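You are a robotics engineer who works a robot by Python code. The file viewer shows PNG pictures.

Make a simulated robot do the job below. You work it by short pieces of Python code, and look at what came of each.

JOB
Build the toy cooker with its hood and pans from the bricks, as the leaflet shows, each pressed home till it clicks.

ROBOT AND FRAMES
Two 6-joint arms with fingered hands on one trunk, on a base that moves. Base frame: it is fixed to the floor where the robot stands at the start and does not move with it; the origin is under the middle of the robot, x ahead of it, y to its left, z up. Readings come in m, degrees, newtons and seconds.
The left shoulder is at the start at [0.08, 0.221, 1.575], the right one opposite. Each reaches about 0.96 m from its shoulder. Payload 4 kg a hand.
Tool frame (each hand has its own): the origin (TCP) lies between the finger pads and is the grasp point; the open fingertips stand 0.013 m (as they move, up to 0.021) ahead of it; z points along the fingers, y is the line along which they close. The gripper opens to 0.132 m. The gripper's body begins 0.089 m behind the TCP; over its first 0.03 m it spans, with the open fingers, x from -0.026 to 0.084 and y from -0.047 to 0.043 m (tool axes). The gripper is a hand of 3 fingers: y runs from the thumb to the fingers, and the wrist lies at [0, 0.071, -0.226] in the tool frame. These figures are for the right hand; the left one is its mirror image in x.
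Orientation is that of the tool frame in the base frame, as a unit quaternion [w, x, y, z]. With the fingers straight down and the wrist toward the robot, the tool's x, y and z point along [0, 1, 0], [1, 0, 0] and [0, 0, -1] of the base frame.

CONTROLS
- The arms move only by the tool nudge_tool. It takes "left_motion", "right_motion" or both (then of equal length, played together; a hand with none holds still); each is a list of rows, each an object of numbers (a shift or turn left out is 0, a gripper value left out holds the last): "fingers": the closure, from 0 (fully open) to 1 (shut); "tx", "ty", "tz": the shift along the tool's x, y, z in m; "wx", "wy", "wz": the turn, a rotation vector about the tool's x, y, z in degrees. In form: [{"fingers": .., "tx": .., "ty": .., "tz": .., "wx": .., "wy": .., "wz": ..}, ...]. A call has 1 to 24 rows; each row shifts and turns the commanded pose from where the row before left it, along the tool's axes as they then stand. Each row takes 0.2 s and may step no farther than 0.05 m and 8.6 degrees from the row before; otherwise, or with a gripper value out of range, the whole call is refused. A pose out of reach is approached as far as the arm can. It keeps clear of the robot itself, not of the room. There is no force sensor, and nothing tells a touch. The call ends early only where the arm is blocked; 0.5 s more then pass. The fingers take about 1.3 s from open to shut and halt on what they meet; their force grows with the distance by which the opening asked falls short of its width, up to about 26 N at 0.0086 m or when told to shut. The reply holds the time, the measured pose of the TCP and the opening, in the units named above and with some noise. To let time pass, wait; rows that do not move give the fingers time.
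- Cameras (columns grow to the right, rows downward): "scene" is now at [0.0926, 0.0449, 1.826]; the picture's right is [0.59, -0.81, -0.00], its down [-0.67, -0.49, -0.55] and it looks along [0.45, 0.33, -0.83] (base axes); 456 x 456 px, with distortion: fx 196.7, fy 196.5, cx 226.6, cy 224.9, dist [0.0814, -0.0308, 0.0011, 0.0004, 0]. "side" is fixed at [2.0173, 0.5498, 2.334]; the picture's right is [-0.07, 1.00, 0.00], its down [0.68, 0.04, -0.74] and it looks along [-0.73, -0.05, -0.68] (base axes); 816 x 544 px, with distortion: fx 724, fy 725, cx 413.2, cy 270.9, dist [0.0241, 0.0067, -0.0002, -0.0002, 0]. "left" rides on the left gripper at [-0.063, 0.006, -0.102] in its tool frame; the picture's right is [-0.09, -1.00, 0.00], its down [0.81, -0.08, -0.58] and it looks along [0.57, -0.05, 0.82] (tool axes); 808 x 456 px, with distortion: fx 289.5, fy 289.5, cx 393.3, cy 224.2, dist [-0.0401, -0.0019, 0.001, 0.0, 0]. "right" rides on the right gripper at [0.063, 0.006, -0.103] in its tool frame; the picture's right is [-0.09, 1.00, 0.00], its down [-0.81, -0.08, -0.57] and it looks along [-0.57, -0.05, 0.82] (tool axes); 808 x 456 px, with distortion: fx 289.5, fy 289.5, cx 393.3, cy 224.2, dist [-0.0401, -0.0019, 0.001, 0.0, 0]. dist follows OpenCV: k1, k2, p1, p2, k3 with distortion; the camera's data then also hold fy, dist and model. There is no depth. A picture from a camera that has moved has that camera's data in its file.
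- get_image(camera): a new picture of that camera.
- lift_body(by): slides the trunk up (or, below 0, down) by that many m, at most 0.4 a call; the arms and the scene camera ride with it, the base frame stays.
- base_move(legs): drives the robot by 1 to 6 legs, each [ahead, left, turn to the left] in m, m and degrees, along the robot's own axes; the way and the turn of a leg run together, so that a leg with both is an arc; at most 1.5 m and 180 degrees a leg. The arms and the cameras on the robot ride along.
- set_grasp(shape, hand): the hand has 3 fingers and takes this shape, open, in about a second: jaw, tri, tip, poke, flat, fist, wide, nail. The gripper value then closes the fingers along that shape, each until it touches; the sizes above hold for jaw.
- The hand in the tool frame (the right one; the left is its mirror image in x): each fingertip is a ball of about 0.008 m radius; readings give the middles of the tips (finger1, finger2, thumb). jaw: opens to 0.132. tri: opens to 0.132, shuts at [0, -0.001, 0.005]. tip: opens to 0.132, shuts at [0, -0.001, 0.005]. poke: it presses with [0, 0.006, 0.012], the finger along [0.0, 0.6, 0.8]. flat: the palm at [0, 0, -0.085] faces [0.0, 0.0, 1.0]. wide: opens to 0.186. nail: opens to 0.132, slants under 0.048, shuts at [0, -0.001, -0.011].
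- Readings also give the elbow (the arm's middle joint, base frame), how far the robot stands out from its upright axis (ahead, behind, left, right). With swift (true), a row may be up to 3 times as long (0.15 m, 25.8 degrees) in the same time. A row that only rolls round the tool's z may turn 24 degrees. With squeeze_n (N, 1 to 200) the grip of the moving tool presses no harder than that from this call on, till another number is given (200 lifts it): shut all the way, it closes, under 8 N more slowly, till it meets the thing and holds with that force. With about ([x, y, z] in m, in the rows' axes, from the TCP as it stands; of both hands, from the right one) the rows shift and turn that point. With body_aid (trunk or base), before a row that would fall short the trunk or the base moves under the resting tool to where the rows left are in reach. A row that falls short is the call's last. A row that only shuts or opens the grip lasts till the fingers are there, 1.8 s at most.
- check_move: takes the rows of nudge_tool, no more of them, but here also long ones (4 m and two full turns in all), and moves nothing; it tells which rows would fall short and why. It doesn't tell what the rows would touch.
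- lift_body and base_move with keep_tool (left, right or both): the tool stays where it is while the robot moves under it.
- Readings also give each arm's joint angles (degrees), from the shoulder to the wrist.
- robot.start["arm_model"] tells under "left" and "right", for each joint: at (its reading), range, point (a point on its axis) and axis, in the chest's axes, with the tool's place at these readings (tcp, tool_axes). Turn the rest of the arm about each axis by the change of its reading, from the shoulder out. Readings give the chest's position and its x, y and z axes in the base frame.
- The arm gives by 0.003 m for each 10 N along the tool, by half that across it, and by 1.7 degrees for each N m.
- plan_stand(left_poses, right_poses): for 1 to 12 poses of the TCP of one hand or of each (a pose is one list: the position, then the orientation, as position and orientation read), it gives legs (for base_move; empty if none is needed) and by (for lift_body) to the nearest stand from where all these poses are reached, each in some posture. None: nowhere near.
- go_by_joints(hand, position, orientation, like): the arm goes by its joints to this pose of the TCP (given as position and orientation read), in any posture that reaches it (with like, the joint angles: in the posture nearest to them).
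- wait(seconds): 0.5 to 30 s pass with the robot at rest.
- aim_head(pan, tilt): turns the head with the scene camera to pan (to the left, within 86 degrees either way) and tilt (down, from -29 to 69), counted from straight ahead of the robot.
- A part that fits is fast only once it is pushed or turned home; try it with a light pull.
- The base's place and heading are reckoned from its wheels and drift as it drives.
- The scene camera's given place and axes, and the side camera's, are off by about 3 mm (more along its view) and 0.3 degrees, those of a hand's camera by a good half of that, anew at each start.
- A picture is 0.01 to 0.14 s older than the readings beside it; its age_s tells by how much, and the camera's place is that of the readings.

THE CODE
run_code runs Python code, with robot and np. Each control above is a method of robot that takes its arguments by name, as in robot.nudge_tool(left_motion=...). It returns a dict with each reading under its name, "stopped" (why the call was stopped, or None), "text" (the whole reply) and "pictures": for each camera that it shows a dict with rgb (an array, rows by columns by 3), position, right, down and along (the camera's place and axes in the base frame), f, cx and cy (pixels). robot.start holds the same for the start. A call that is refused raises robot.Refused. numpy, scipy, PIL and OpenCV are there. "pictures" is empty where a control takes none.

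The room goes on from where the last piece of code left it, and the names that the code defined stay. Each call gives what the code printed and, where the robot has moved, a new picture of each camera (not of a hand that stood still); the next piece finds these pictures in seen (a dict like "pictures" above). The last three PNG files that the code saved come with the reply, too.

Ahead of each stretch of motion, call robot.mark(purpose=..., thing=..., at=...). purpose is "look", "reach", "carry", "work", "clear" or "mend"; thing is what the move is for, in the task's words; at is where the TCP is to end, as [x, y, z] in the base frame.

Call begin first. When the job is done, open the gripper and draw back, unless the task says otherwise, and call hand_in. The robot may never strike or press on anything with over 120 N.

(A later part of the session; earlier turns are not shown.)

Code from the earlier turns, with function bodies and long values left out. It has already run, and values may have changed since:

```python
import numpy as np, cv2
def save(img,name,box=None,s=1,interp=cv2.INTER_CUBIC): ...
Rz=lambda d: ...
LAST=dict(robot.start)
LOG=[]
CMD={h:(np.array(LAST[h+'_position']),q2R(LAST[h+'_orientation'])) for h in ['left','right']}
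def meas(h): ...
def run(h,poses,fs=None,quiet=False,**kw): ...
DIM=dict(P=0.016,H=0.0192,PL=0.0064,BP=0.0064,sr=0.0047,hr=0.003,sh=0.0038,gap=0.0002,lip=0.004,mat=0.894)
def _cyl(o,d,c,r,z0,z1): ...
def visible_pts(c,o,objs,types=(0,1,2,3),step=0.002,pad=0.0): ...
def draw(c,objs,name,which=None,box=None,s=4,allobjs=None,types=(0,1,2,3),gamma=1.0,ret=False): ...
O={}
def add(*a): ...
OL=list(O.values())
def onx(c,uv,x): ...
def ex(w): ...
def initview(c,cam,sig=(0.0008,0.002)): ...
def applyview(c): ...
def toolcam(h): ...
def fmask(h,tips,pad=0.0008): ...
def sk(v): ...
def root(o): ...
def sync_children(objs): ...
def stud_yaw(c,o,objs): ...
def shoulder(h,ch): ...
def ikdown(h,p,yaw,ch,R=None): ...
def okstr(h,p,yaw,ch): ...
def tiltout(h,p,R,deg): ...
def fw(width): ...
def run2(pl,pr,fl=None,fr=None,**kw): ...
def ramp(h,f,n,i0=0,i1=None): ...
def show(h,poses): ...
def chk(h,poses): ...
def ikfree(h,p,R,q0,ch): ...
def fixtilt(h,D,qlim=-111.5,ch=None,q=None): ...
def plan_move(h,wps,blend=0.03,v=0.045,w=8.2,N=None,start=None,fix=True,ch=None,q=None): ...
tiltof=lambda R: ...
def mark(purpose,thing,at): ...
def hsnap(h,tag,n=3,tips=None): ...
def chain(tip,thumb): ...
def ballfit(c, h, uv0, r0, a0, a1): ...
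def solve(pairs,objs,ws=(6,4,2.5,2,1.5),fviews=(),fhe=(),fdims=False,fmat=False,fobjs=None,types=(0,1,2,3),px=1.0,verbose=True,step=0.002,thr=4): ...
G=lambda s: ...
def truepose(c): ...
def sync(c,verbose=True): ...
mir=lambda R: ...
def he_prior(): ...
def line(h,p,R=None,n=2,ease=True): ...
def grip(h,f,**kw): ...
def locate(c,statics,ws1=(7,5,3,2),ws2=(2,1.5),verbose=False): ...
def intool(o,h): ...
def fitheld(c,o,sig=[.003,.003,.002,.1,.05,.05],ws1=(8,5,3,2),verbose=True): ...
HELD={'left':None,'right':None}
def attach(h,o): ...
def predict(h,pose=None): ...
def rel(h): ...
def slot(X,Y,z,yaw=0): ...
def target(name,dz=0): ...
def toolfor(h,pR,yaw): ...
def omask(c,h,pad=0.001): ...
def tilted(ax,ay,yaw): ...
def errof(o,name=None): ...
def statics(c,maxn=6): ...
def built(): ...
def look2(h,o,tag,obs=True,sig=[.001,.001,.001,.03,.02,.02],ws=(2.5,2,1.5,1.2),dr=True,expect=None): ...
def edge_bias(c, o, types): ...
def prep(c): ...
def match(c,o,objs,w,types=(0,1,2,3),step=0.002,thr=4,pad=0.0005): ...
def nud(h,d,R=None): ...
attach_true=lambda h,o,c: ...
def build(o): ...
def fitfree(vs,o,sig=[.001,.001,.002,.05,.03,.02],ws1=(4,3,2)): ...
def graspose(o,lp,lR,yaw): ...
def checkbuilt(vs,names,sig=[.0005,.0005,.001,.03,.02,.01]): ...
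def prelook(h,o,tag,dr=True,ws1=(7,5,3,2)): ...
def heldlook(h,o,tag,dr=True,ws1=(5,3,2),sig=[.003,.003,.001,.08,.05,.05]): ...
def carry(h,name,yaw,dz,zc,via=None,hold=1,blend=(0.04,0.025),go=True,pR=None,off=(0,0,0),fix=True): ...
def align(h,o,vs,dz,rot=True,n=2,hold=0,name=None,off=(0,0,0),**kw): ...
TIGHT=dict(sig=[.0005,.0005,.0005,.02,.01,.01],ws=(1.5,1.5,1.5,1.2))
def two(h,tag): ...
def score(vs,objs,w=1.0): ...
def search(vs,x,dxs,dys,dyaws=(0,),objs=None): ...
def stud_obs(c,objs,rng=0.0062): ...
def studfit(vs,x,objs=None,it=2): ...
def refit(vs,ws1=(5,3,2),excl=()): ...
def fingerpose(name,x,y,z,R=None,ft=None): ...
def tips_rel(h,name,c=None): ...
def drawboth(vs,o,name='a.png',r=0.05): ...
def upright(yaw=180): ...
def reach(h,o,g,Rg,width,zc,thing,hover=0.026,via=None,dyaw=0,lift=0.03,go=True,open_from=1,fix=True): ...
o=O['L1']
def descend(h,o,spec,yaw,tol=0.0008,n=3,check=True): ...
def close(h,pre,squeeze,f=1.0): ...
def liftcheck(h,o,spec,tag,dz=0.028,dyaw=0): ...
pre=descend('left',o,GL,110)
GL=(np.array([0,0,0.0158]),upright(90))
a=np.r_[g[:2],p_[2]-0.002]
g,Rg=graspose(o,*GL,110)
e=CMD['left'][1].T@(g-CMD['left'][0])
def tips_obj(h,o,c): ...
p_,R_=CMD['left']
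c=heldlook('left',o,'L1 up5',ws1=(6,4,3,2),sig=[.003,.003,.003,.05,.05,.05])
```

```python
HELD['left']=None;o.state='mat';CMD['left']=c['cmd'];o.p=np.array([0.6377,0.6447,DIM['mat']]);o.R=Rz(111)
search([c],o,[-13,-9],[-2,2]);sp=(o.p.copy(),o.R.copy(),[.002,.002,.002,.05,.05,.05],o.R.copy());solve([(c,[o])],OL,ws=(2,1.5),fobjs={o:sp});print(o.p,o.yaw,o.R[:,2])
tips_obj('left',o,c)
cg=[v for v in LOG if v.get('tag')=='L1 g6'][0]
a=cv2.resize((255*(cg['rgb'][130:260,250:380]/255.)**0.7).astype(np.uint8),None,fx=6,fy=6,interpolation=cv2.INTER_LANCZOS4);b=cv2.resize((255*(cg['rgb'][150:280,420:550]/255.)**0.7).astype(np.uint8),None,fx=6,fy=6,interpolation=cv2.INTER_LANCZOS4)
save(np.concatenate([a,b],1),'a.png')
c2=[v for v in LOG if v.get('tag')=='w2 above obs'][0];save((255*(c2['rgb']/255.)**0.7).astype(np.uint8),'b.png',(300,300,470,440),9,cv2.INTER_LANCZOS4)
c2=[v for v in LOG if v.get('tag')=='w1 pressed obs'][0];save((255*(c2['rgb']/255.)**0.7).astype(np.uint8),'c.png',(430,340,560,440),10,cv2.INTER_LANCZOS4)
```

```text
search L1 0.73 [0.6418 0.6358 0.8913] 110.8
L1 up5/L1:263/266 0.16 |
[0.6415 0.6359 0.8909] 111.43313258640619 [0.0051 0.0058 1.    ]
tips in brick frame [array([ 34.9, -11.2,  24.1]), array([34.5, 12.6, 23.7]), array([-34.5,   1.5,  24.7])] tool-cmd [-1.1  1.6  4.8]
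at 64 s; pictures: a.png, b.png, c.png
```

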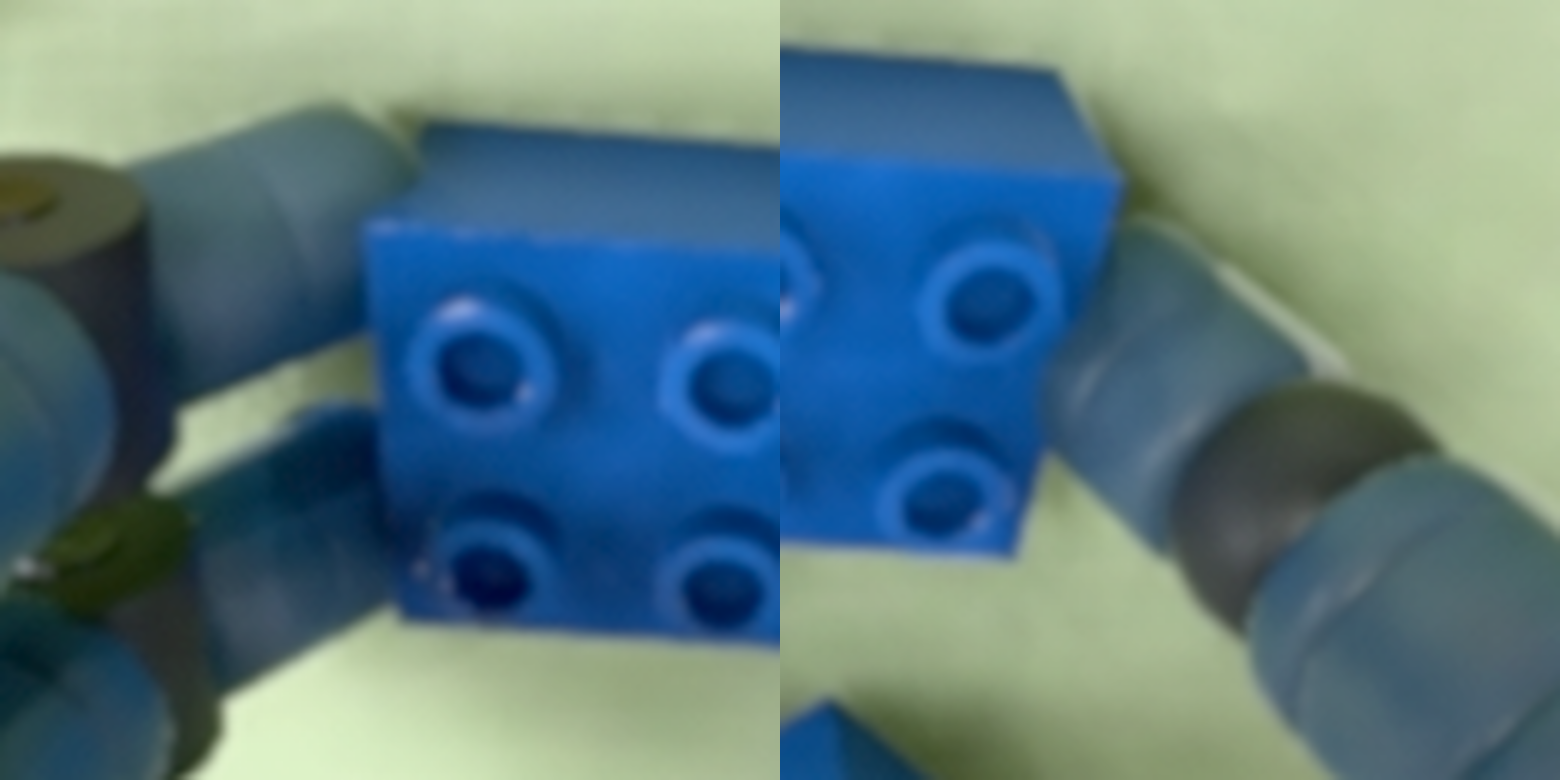

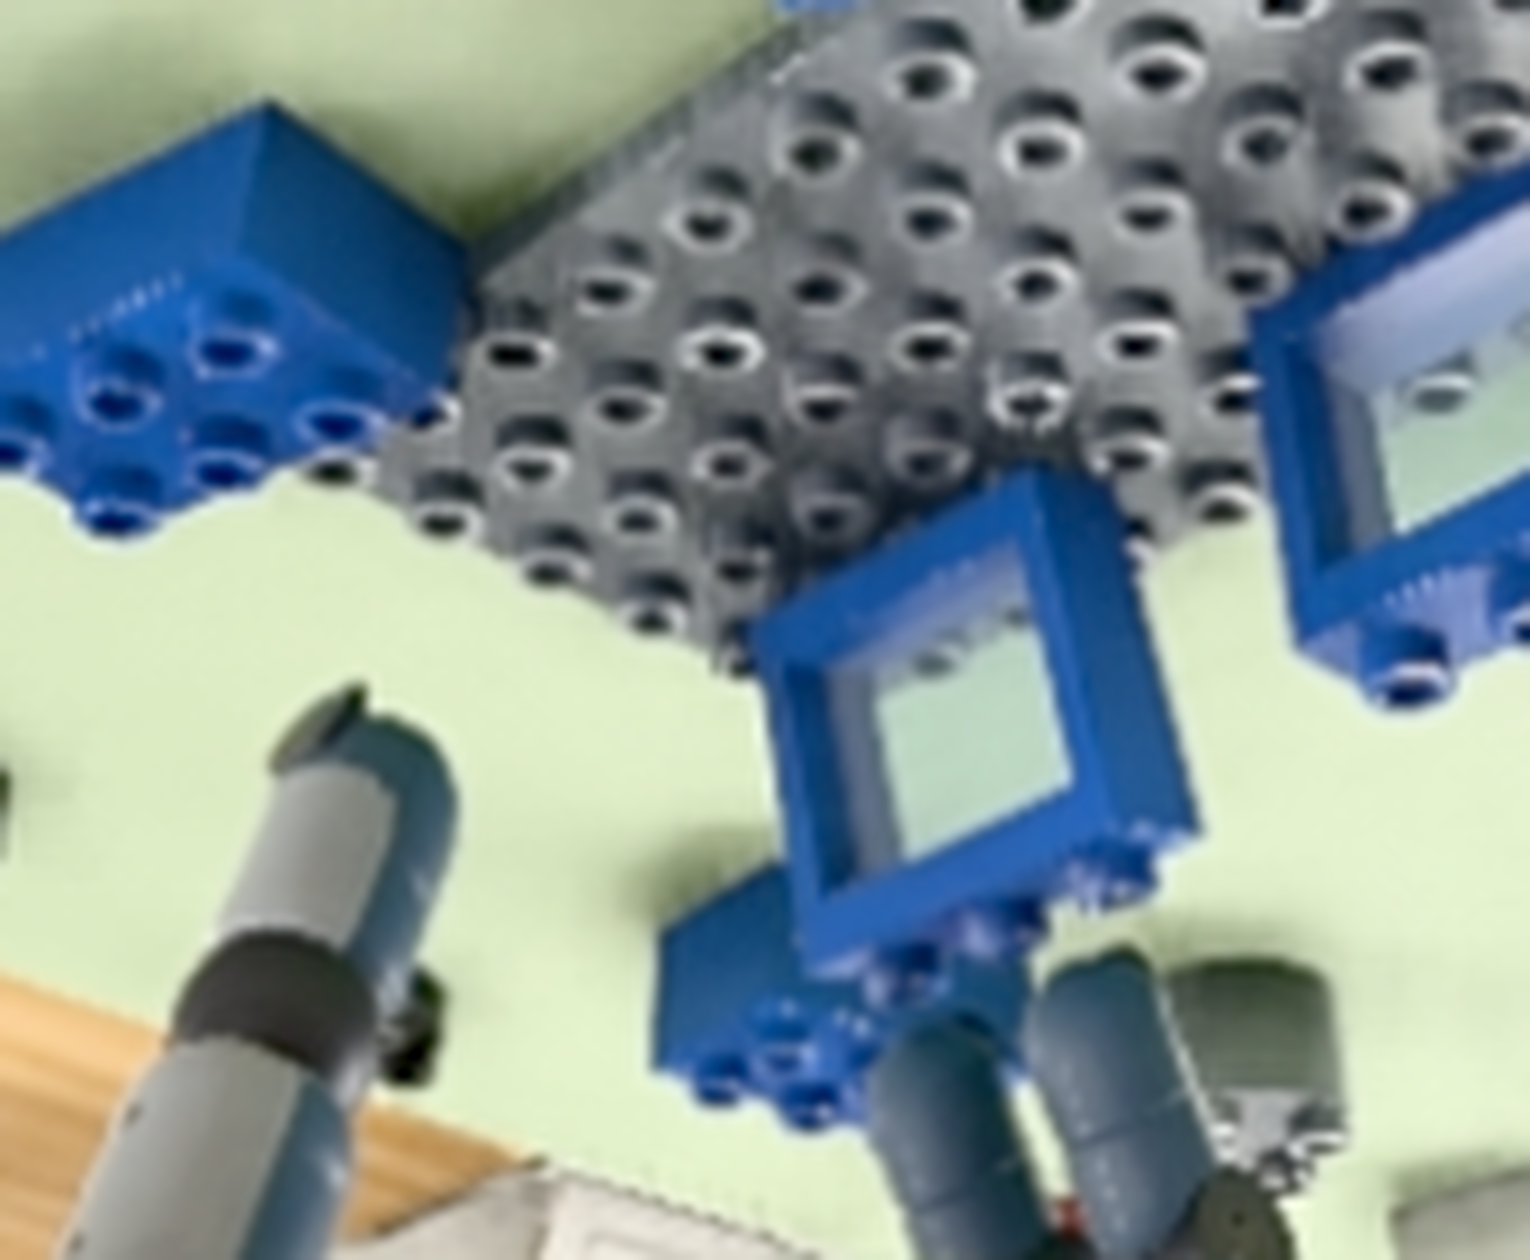

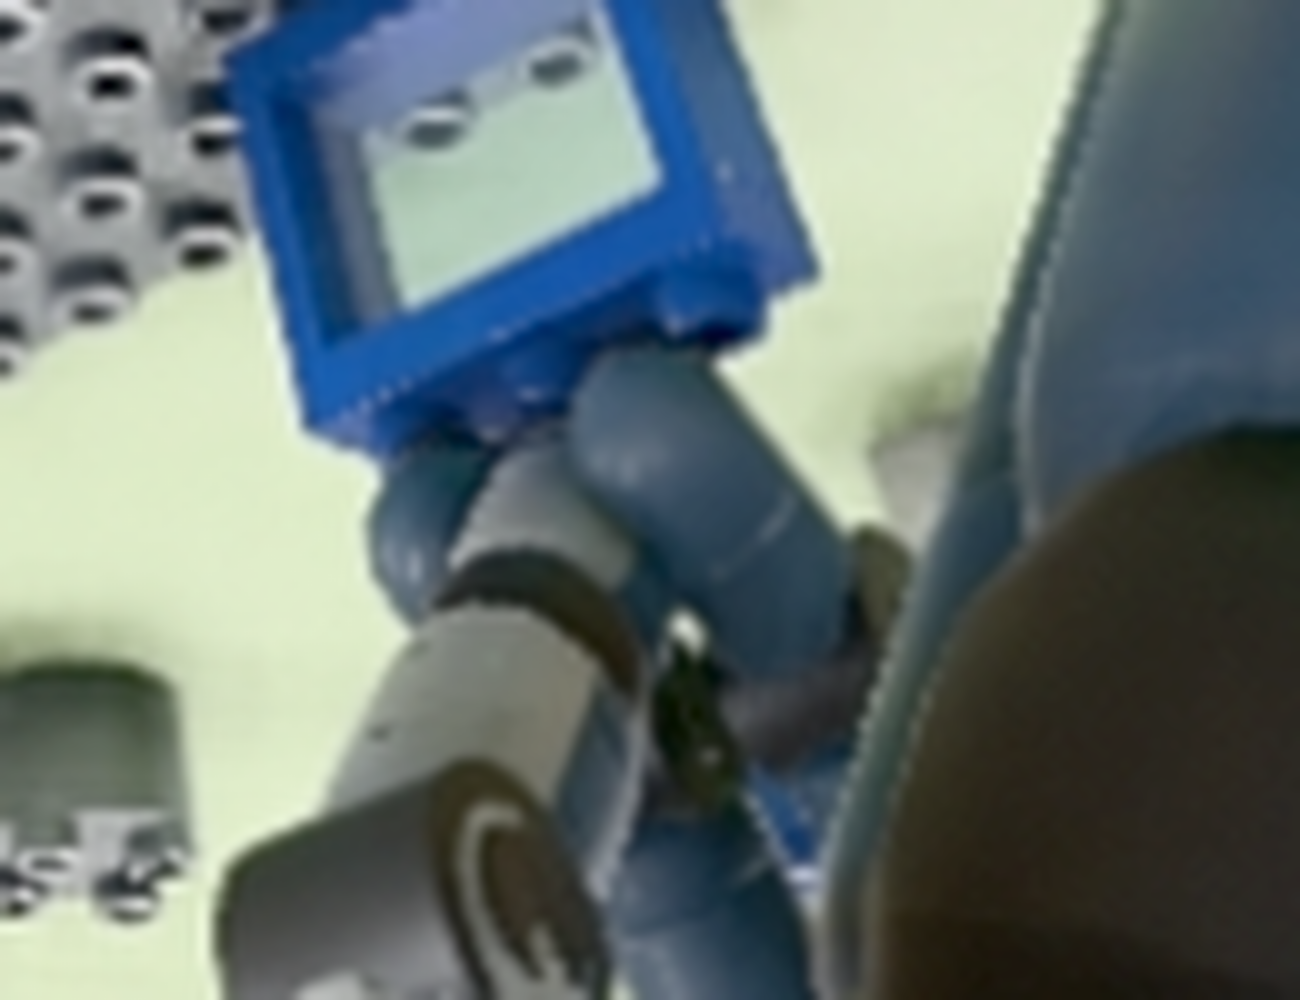

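```python
import inspect, time
print(TIGHT, GL)
r=robot.get_image(camera='left');save(r['pictures']['left']['rgb'],'a.png');print(r['text'][:1500])
```

```text
{'sig': [0.0005, 0.0005, 0.0005, 0.02, 0.01, 0.01], 'ws': (1.5, 1.5, 1.5, 1.2)} (array([0.    , 0.    , 0.0158]), array([[ 0.,  1.,  0.],
       [ 1., -0.,  0.],
       [ 0.,  0., -1.]]))
taken
at 64 s; pictures: a.png
```

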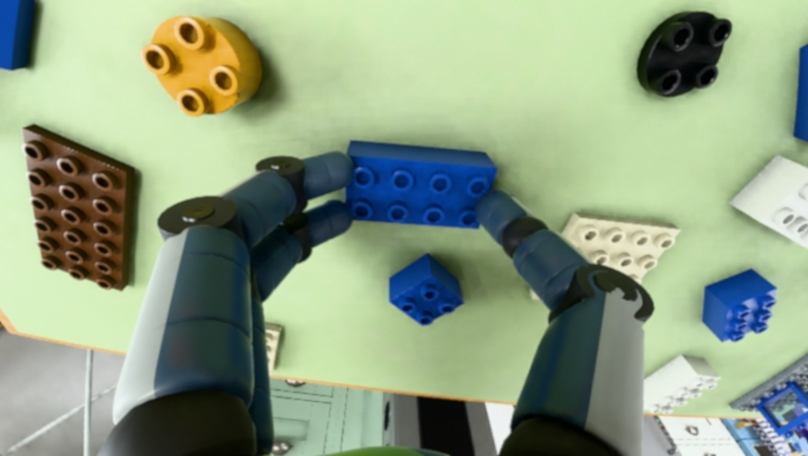

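```python
for i,c in enumerate(LOG):
    if c['cam'] in('left','right') and 'obs' not in c['tag']:
        r=c['rs'][-1];h=c['cam']
        if r.get(h+'_grip_width',1)<0.125:
            print(i,h,c['tag'],'t',r.get('clock'),'w',r[h+'_grip_width'],'z',r[h+'_position'][2],'cmdz',round(c['cmd'][0][2],4) if 'cmd' in c else None,(np.array(r[h+'_fingertips'])*1000).round(1).tolist())
print(DIM)
print(O['win1'].__dict__.keys())
```

```text
{'P': np.float64(0.016000075271532854), 'H': np.float64(0.019199952948962283), 'PL': np.float64(0.006399999382157643), 'BP': np.float64(0.006400003060609979), 'sr': np.float64(0.004652284296019636), 'hr': np.float64(0.002815587830561422), 'sh': np.float64(0.004204717049238826), 'gap': np.float64(0.00023947220650623495), 'lip': np.float64(0.007188397740248582), 'mat': np.float64(0.891265362829657)}
dict_keys(['name', 'kind', 'nx', 'ny', 'hk', 'p', 'R', 'state', 'parent', 'lp', 'lR'])
at 64 s; pictures: none, as the robot has not moved
```

```python
print(len(LOG), LOG[-1]['rs'][-1].keys())
for i,c in enumerate(LOG):
    if c['cam'] in('left','right') and 'obs' not in c['tag'] and 'tips' in c:
        h=c['cam'];t=np.array(c['tips'])*1000
        w=(t[0,1]+t[1,1])/2-t[2,1]-17
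        if w<125: print(i,h,c['tag'],'w %.1f'%w,'z',c['meas'][0][2],'cmdz',round(c['cmd'][0][2],4) if 'cmd' in c else None,t.round(1).tolist())
```

```text
53 dict_keys(['stopped', 'text', 'taken'])
5 left w1 hover w 40.4 z 0.9736 cmdz 0.9706 [[-11.8, 27.6, 6.0], [11.8, 28.4, 6.5], [-0.5, -29.4, 4.6]]
8 left w1 pre w 32.1 z 0.9563 cmdz 0.9566 [[-11.5, 24.4, 6.1], [12.1, 23.4, 6.1], [0.1, -25.2, 4.0]]
9 left w1 pre b w 32.1 z 0.9563 cmdz 0.9572 [[-11.5, 24.4, 6.1], [12.1, 23.4, 6.1], [0.1, -25.2, 4.0]]
10 left w1 grasp w 2.0 z 0.9337 cmdz 0.9315 [[-11.7, 8.4, 7.0], [12.0, 8.7, 5.9], [0.5, -10.4, 3.9]]
12 left w1 eased w 4.6 z 0.9323 cmdz 0.9335 [[-12.1, 10.6, 6.1], [11.9, 9.4, 5.8], [0.0, -11.6, 5.3]]
13 left w1 lifted w 3.0 z 0.956 cmdz 0.9572 [[-12.1, 9.0, 5.7], [11.3, 9.2, 6.2], [-0.1, -10.9, 3.7]]
14 left w1 hover plate w 3.0 z 0.9459 cmdz 0.949 [[-12.1, 9.0, 5.7], [11.3, 9.2, 6.2], [-0.1, -10.9, 3.7]]
16 left w1 set w 3.5 z 0.9404 cmdz 0.9385 [[-11.9, 9.1, 6.0], [11.7, 10.1, 5.6], [-0.1, -10.9, 3.7]]
18 left w1 slid w 3.5 z 0.94 cmdz 0.9399 [[-11.9, 9.1, 6.0], [11.7, 10.1, 5.6], [-0.1, -10.9, 3.7]]
20 left w1 press w -11.1 z 0.9347 cmdz 0.9334 [[-12.2, 3.9, 4.0], [12.4, 2.8, 3.8], [0.1, -2.6, -0.6]]
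22 left w1 released w 38.0 z 0.9613 cmdz 0.9613 [[-11.5, 26.7, 4.9], [12.3, 26.9, 5.0], [-0.2, -28.2, 4.1]]
24 left w1 pressed w -20.2 z 0.9513 cmdz 0.9458 [[-12.5, -0.8, 1.8], [12.7, -1.7, 1.8], [0.1, 2.0, 0.4]]
26 left w1 pressed2 w -31.6 z 0.9469 cmdz 0.944 [[-12.5, -6.2, 0.6], [11.8, -5.5, -0.6], [-0.5, 8.8, -2.7]]
29 left w2 pre w 32.1 z 0.9562 cmdz 0.9561 [[-11.4, 24.6, 4.8], [12.6, 23.6, 5.3], [-0.7, -25.0, 3.9]]
30 left w2 grasp w 6.9 z 0.9342 cmdz 0.9324 [[-12.4, 10.0, 5.4], [12.6, 9.7, 6.8], [0.6, -14.0, 4.8]]
31 left w2 lifted w 3.0 z 0.9614 cmdz 0.9604 [[-11.2, 9.7, 5.0], [12.2, 8.6, 5.2], [0.2, -10.8, 2.5]]
32 left w2 hover w 3.0 z 0.9508 cmdz 0.9502 [[-11.2, 9.7, 5.0], [12.2, 8.6, 5.2], [0.2, -10.8, 2.5]]
34 left w2 low w 3.0 z 0.9437 cmdz 0.9452 [[-11.2, 9.7, 5.0], [12.2, 8.6, 5.2], [0.2, -10.8, 2.5]]
36 left w2 set w -14.6 z 0.9433 cmdz 0.9406 [[-11.6, 2.4, 2.3], [12.1, 2.1, 2.2], [-0.2, -0.2, -1.8]]
38 left w2 free w 14.3 z 0.9657 cmdz 0.9643 [[-11.0, 15.2, 4.9], [11.3, 15.0, 4.8], [0.0, -16.2, 3.8]]
40 left w2 above w 70.1 z 0.9594 cmdz 0.9609 [[-11.7, 42.3, 5.7], [11.6, 42.9, 4.9], [0.1, -44.5, 4.1]]
42 left w2 righted w 70.6 z 0.9541 cmdz 0.9507 [[-11.7, 43.3, 5.3], [11.6, 42.9, 4.9], [0.1, -44.5, 4.1]]
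44 left w2 home w 72.8 z 0.954 cmdz 0.9472 [[-11.8, 45.0, 5.1], [12.4, 45.5, 4.9], [0.1, -44.5, 4.1]]
47 left L1 pre w 78.2 z 0.9366 cmdz 0.9378 [[-12.2, 46.9, 4.8], [11.9, 47.3, 4.6], [0.3, -48.1, 3.8]]
48 left L1 down w 78.2 z 0.9112 cmdz 0.9118 [[-12.2, 46.9, 4.8], [11.9, 47.3, 4.6], [0.3, -48.1, 3.8]]
49 left L1 lifted w 47.6 z 0.9389 cmdz 0.9393 [[-12.6, 21.0, 4.4], [12.1, 20.4, 4.1], [-0.4, -43.9, 4.1]]
50 left L1 down2 w 76.3 z 0.9074 cmdz 0.9071 [[-12.1, 46.7, 5.6], [11.9, 45.4, 5.2], [-0.3, -47.3, 3.6]]
51 left L1 g6 w 56.9 z 0.9099 cmdz 0.9071 [[-11.5, 36.0, 6.9], [12.5, 35.8, 5.7], [-0.6, -38.0, 3.9]]
52 left L1 up5 w 52.2 z 0.9195 cmdz 0.9151 [[-12.0, 23.5, 5.1], [11.8, 23.0, 5.1], [0.4, -45.9, 4.3]]
at 64 s; pictures: none, as the robot has not moved
```

```python
ims=[cv2.resize((255*(LOG[i]['rgb'][100:270,270:560]/255.)**0.65).astype(np.uint8),None,fx=3,fy=3,interpolation=cv2.INTER_CUBIC) for i in (48,49,50,51)]
save(np.concatenate([np.concatenate(ims[:2],1),np.concatenate(ims[2:],1)],0),'a.png')
print(LOG[51]['rs'][-1]['text'])
```

```text
taken
at 64 s; pictures: a.png
```

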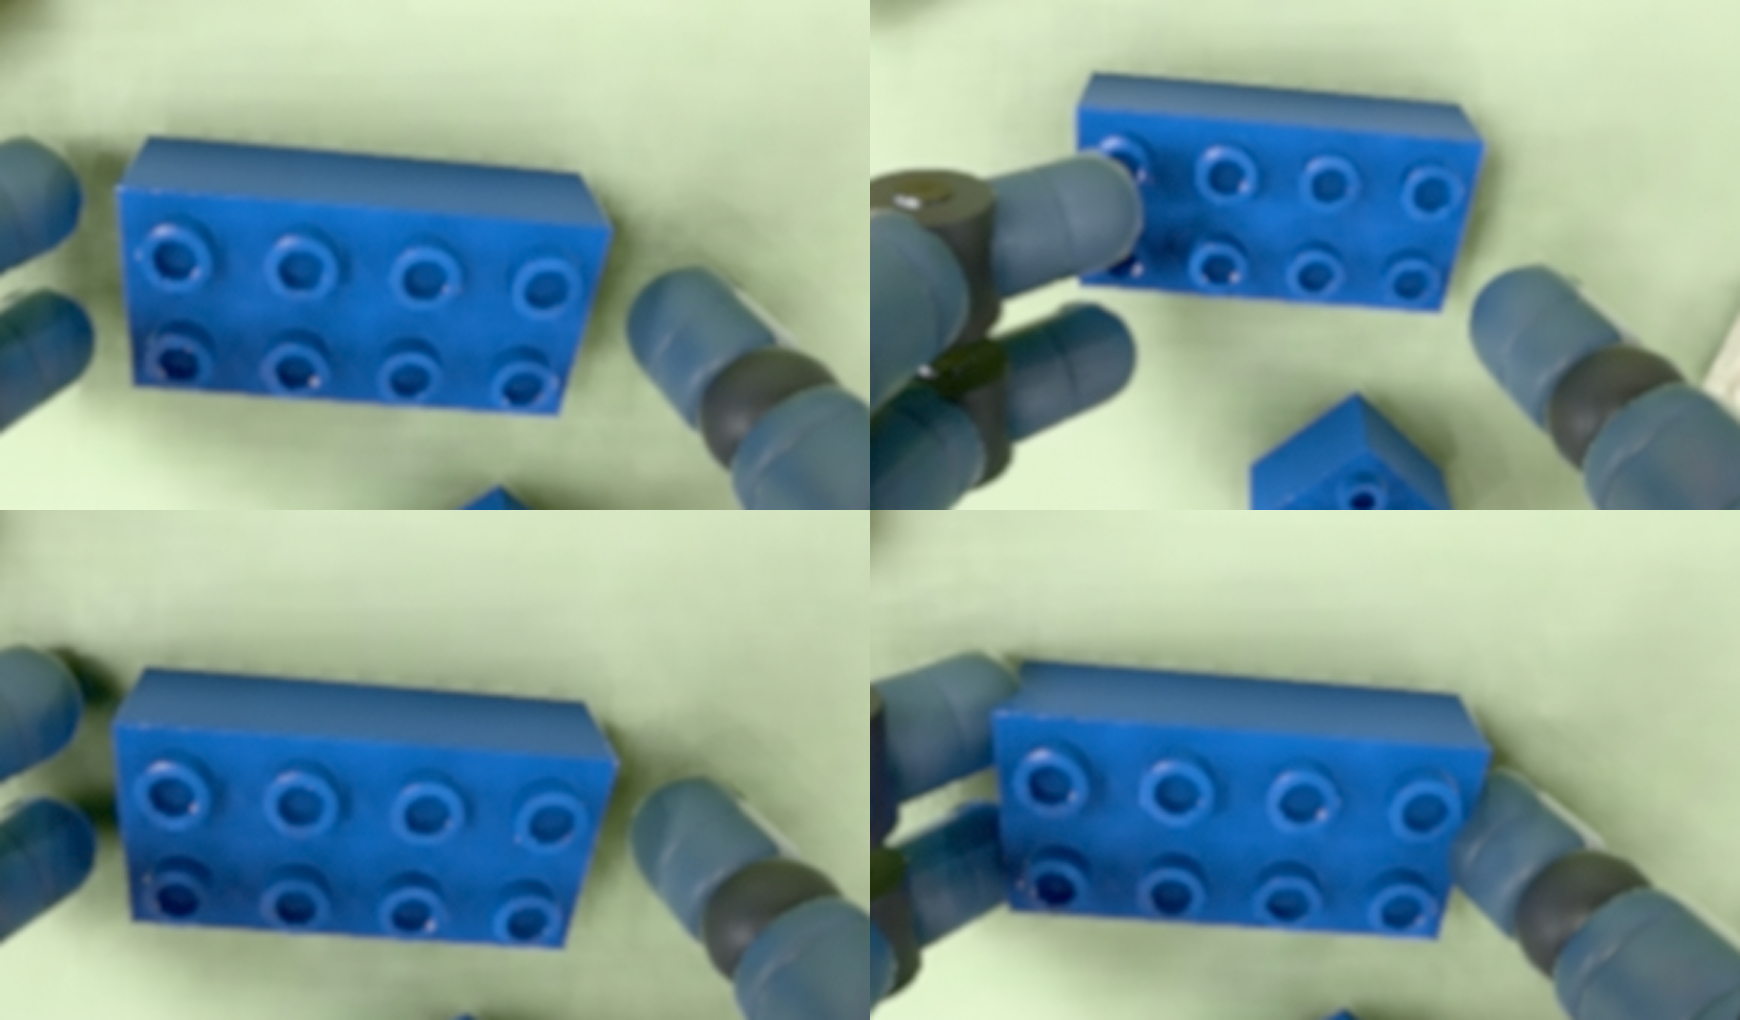

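```python
h='left';o=O['L1'];o.state='mat';o.p[2]=DIM['mat'];o.R=Rz(o.yaw)
GL=(np.array([0,0,0.0158]),upright(90));g,Rg=graspose(o,*GL,110)
mark('mend','long blue 2x4 brick',g)
pm,_=meas(h);p_,R_=CMD[h]
up=np.r_[(pm[:2]+g[:2])/2,pm[2]+0.003]
run(h,[(np.r_[pm[:2],pm[2]+0.002],R_),(up,Rg),(np.r_[g[:2],pm[2]+0.002],Rg),(np.r_[g[:2],pm[2]],Rg)],[fw(0.070),fw(0.08),fw(0.08),fw(0.08)],squeeze_n=200)
print(LAST['left_fingertips'])
c=prelook(h,o,'L1 pre3');tips_obj(h,o,c)
```

```text
left t=65.4 pos [0.6414 0.636  0.9193] err mm [-0.1  0.1 -0.2] rot err [0.11 0.02 0.36] grip 0.0799 q [15.0, 21.9, 0.0, 58.4, 39.7, -85.8, 79.8] chest z 1.5755 stopped None
[[-0.0117, 0.0478, 0.005], [0.0122, 0.0474, 0.0051], [-0.0001, -0.0504, 0.0038]]
L1 pre3/L1:315/317 0.22 |
L1 [0.6418 0.636  0.8913] yaw 111.33 moved mm [ 0.2  0.2 -0. ] deg -0.1 dl [ 0.3  0.7  0.5 -0.9  0.1  1.2]
true-cmd mm [-0.23 -0.06 -0.61] deg [0.23 0.11 0.29] | true-meas [-0.12 -0.2  -0.41]
tips in brick frame [array([ 47.8, -10.8,  22.8]), array([47.3, 13.1, 22.7]), array([-50.4,   0.1,  23.6])] tool-cmd [0. 0. 0.]
at 65 s; pictures: scene, left, side, a.png
```

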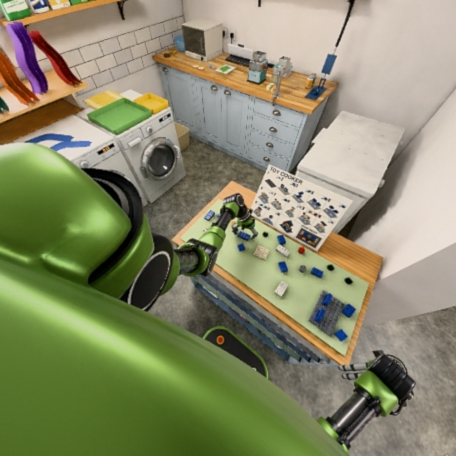

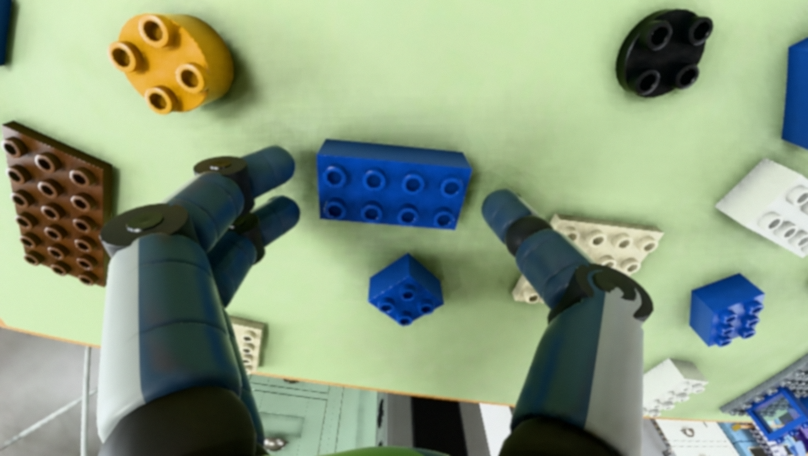

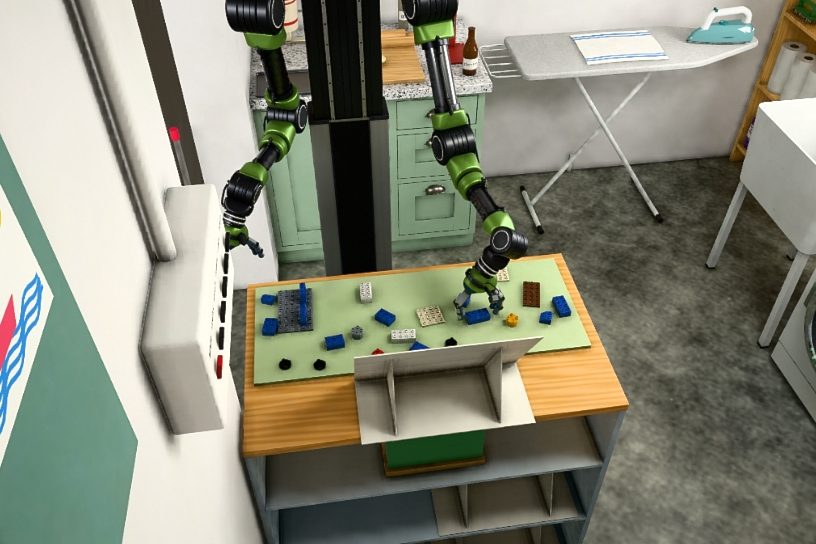

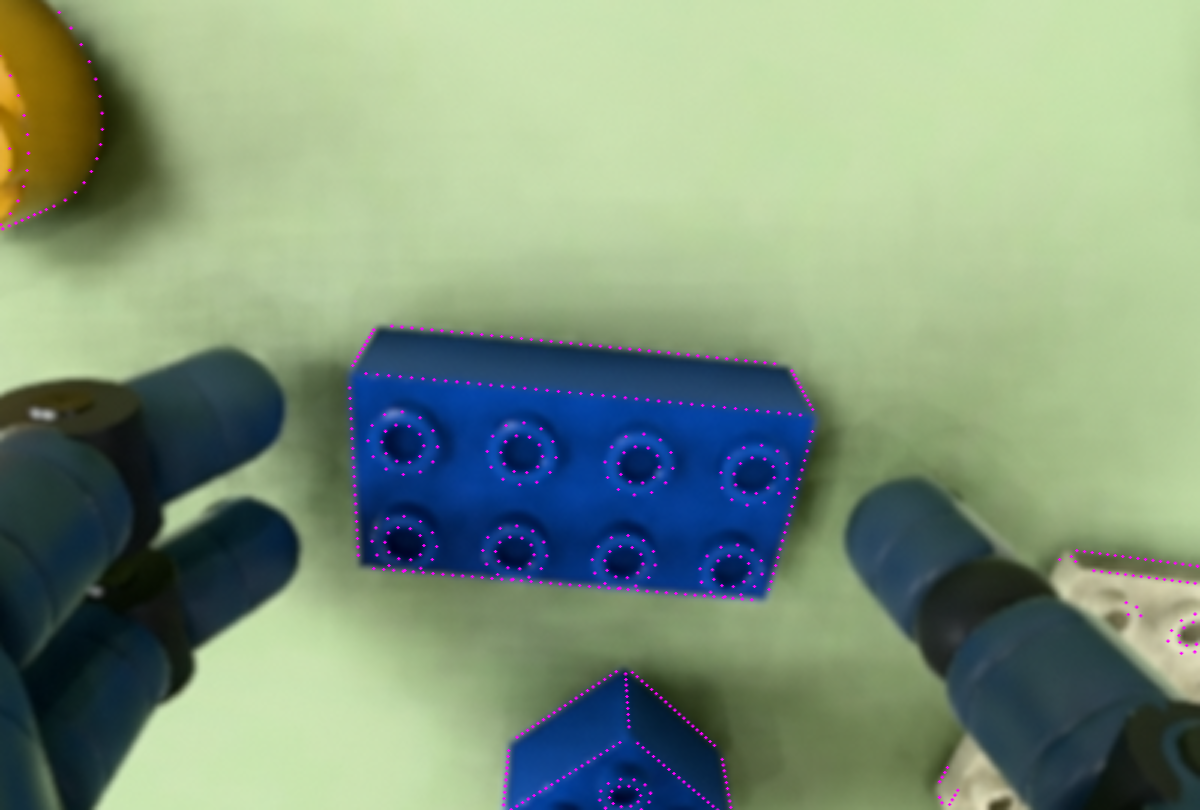

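```python
g,Rg=graspose(o,*GL,110);mark('reach','long blue 2x4 brick',g)
pl=line(h,g,Rg,2)
run(h,pl+[pl[-1]]*2,[fw(0.075),fw(0.070),fw(0.065),fw(0.060)])
print(LAST['left_fingertips'])
def peek(h,o,tag,free=False):
    c=hsnap(h,tag);c['st']=[x for x in statics(c,7) if x is not o];locate(c,c['st'])
    if free: fitheld(c,o,[.002,.002,.003,.05,.05,.03],(4,3,2))
    else:
        solve([(c,[o])],OL,ws=(4,3,2),fobjs={o:None},types=(0,3),verbose=False);solve([(c,[o])],OL,ws=(1.5,1.2),fobjs={o:None})
    print('obj',o.p,round(o.yaw,1),'above mat mm %.1f'%((o.p[2]-DIM['mat'])*1000),'up',o.R[:,2].round(3));tips_obj(h,o,c)
    draw(c,OL,'a.png',box=(240,60,560,300),s=4,gamma=0.7);return c
c=peek(h,o,'L1 g60')
```

```text
left t=67.4 pos [0.6418 0.6361 0.9095] err mm [0.  0.1 2.4] rot err [-0.05 -0.36 -0.02] grip 0.0571 q [15.1, 22.8, 0.0, 55.1, 40.2, -84.3, 77.6] chest z 1.5756 stopped None
[[-0.0121, 0.0363, 0.0053], [0.0116, 0.0374, 0.0051], [-0.0005, -0.0361, 0.0042]]
L1 g60/L1:255/261 0.20 |
obj [0.6413 0.6373 0.8913] 110.9 above mat mm -0.0 up [0. 0. 1.]
tips in brick frame [array([ 35.1, -12.1,  12.6]), array([36.1, 11.6, 12.7]), array([-37.3,  -1. ,  13.9])] tool-cmd [0.2 0.2 2.2]
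at 67 s; pictures: scene, left, side, a.png
```

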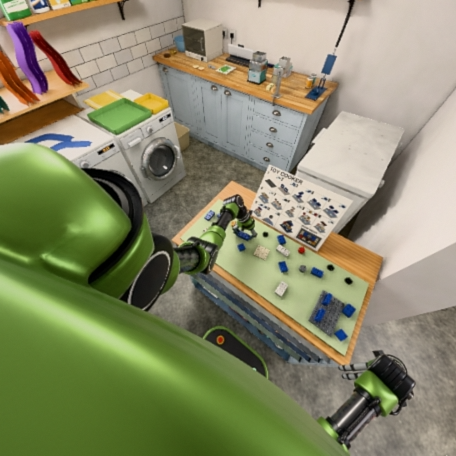

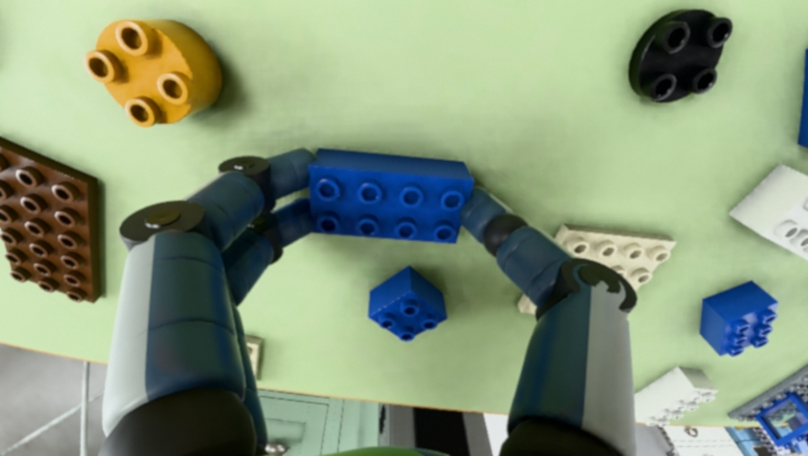

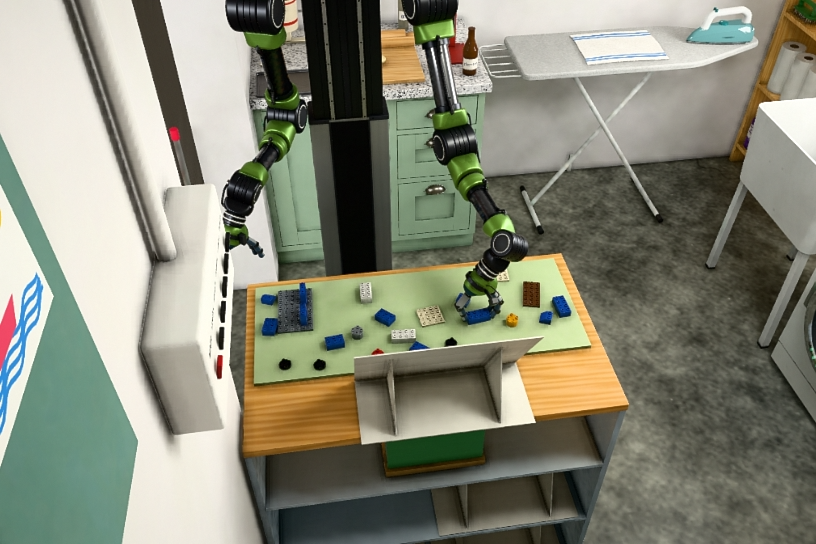

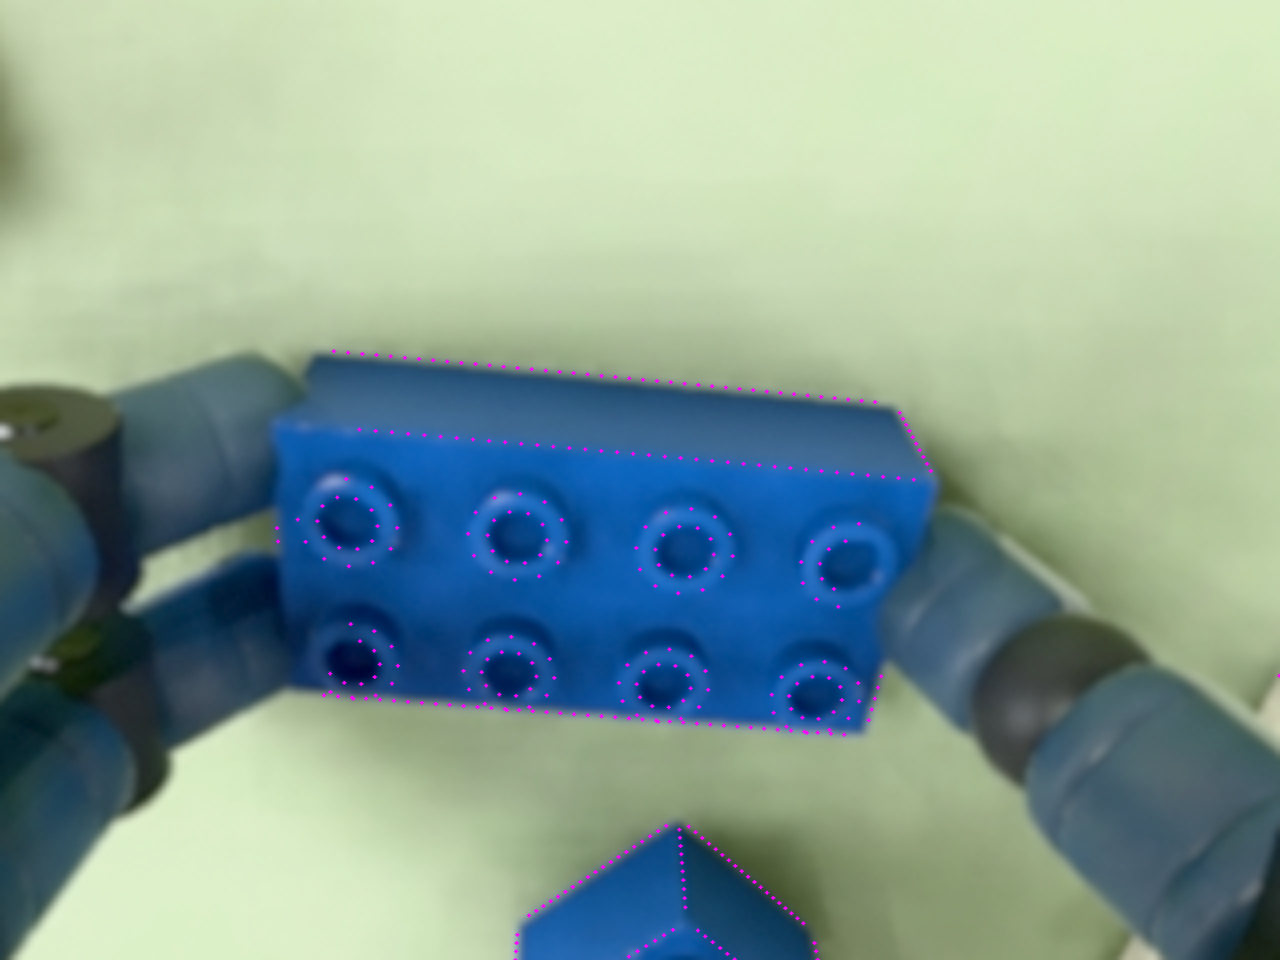

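```python
mark('carry','long blue 2x4 brick',g+[0,0,0.007])
p_,R_=CMD[h]
run(h,[(p_+[0,0,0.003],R_),(p_+[0,0,0.007],R_)]);print(LAST['left_fingertips'])
o.p=o.p+[0,0,0.002]
c=peek(h,o,'L1 up7',True)
```

```text
left t=68.5 pos [0.6419 0.6356 0.9165] err mm [ 0.1 -0.4  2.4] rot err [-0.16 -0.38 -0.13] grip 0.06 q [15.2, 22.2, 0.0, 57.3, 40.2, -85.5, 78.5] chest z 1.5755 stopped None
[[-0.0122, 0.0375, 0.0043], [0.0117, 0.0383, 0.0047], [0.0005, -0.0385, 0.0035]]
L1 up7/L1:292/293 0.17 |
obj [0.6417 0.6357 0.891 ] 111.3 above mat mm -0.2 up [0.007 0.006 1.   ]
tips in brick frame [array([ 37.5, -11.9,  21.1]), array([38.3, 12. , 20.4]), array([-38.5,   0.9,  21.9])] tool-cmd [-0.3 -0.3  2.3]
at 69 s; pictures: scene, left, side, a.png
```

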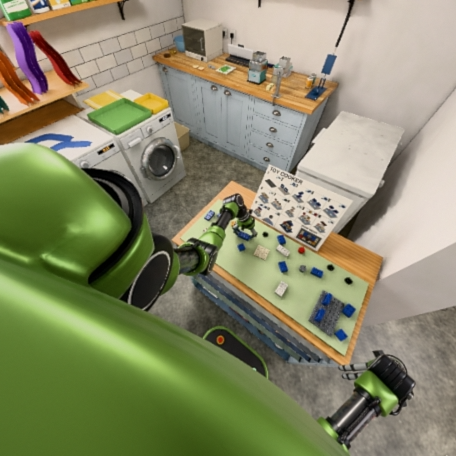

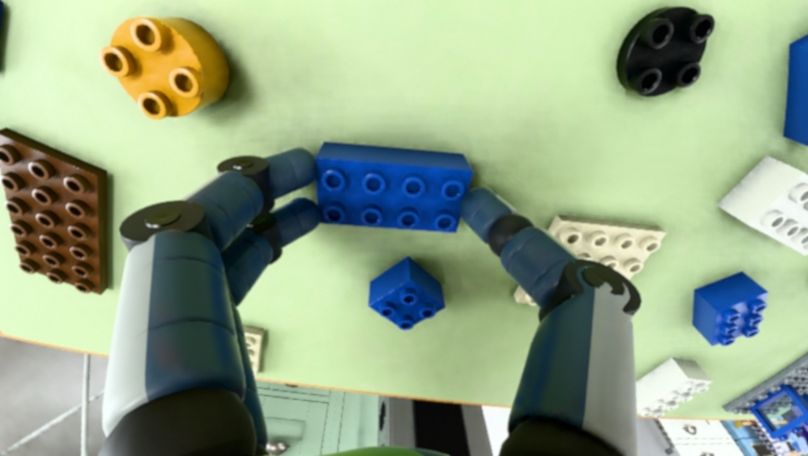

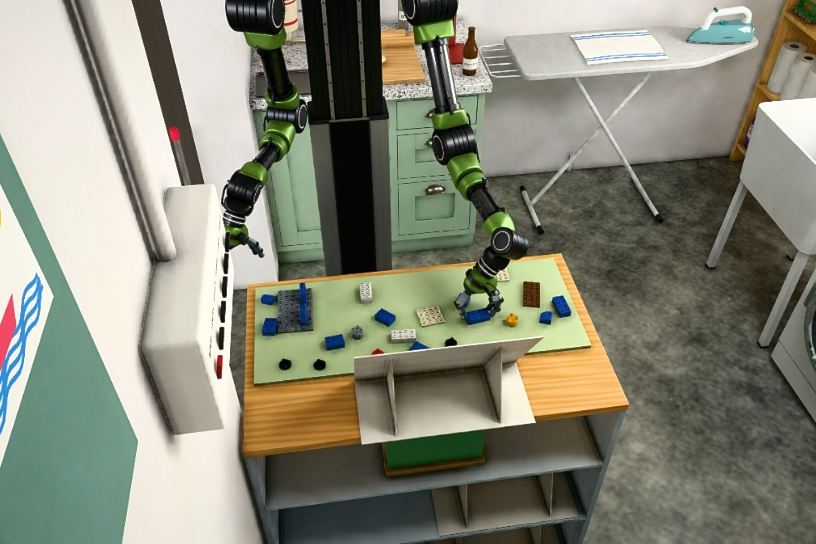

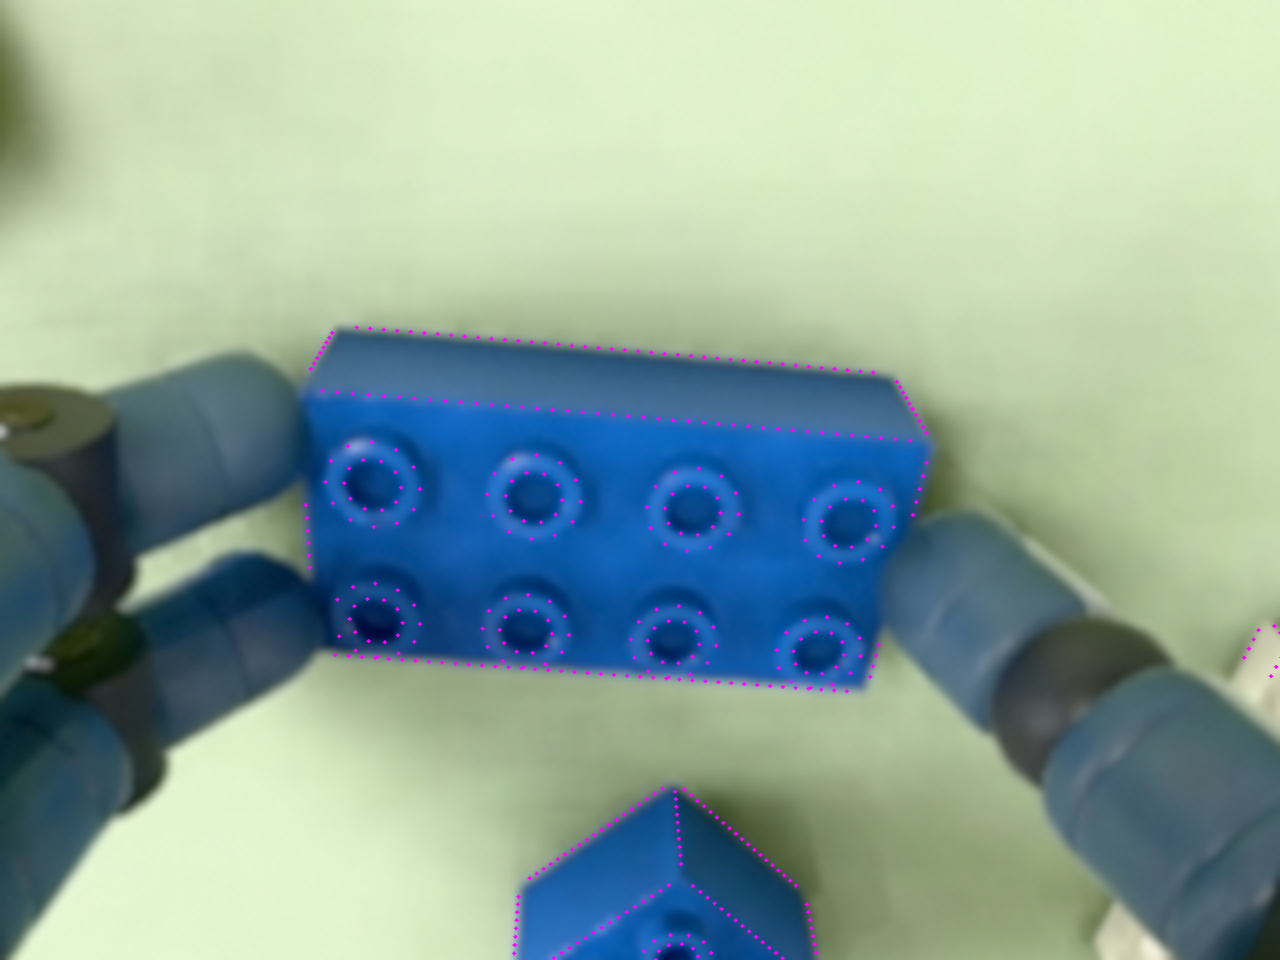

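```python
o.p[2]=DIM['mat'];o.R=Rz(o.yaw)
GL=(np.array([0,0,0.0142]),upright(90));g,Rg=graspose(o,*GL,110);mark('mend','long blue 2x4 brick',g)
def rd(h,tag=''):
    t=np.array(LAST[h+'_fingertips'])*1000;p,R=meas(h)
    print(tag,'t %.2f'%LAST['clock'],'w %.1f'%(LAST[h+'_grip_width']*1000),'err(tool)',(R.T@(p-CMD[h][0])*1000).round(1),'z above mat %.1f'%((p[2]-DIM['mat'])*1000),t.round(1).tolist())
run(h,[CMD[h]],[fw(0.071)],quiet=True);rd(h,'open')
run(h,line(h,g,Rg,2),quiet=True);rd(h,'down')
run(h,[CMD[h]],[1.0],quiet=True,squeeze_n=2);rd(h,'sq2')
c=peek(h,o,'L1 low sq2')
```

```text
open t 69.50 w 69.5 err(tool) [ 1.5  0.1 -1.4] z above mat 24.2 [[-12.3, 43.1, 4.9], [11.5, 42.5, 4.4], [-0.5, -43.9, 3.9]]
down t 70.20 w 69.6 err(tool) [ 0.5 -0.5 -0.9] z above mat 15.1 [[-12.3, 43.1, 4.9], [11.5, 42.5, 4.4], [-0.5, -43.9, 3.9]]
sq2 t 71.40 w 56.9 err(tool) [ 1.4  0.8 -2.3] z above mat 16.5 [[-12.0, 35.7, 5.2], [11.7, 35.8, 5.2], [-0.4, -38.8, 3.9]]
L1 low sq2/L1:259/265 0.25 |
obj [0.6421 0.6357 0.8913] 111.3 above mat mm -0.0 up [0. 0. 1.]
tips in brick frame [array([ 36.1, -11. ,  11.5]), array([36.2, 12.7, 11.4]), array([-38.4,   0.6,  13. ])] tool-cmd [-0.7 -0.   2.6]
at 71 s; pictures: scene, left, side, a.png
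```

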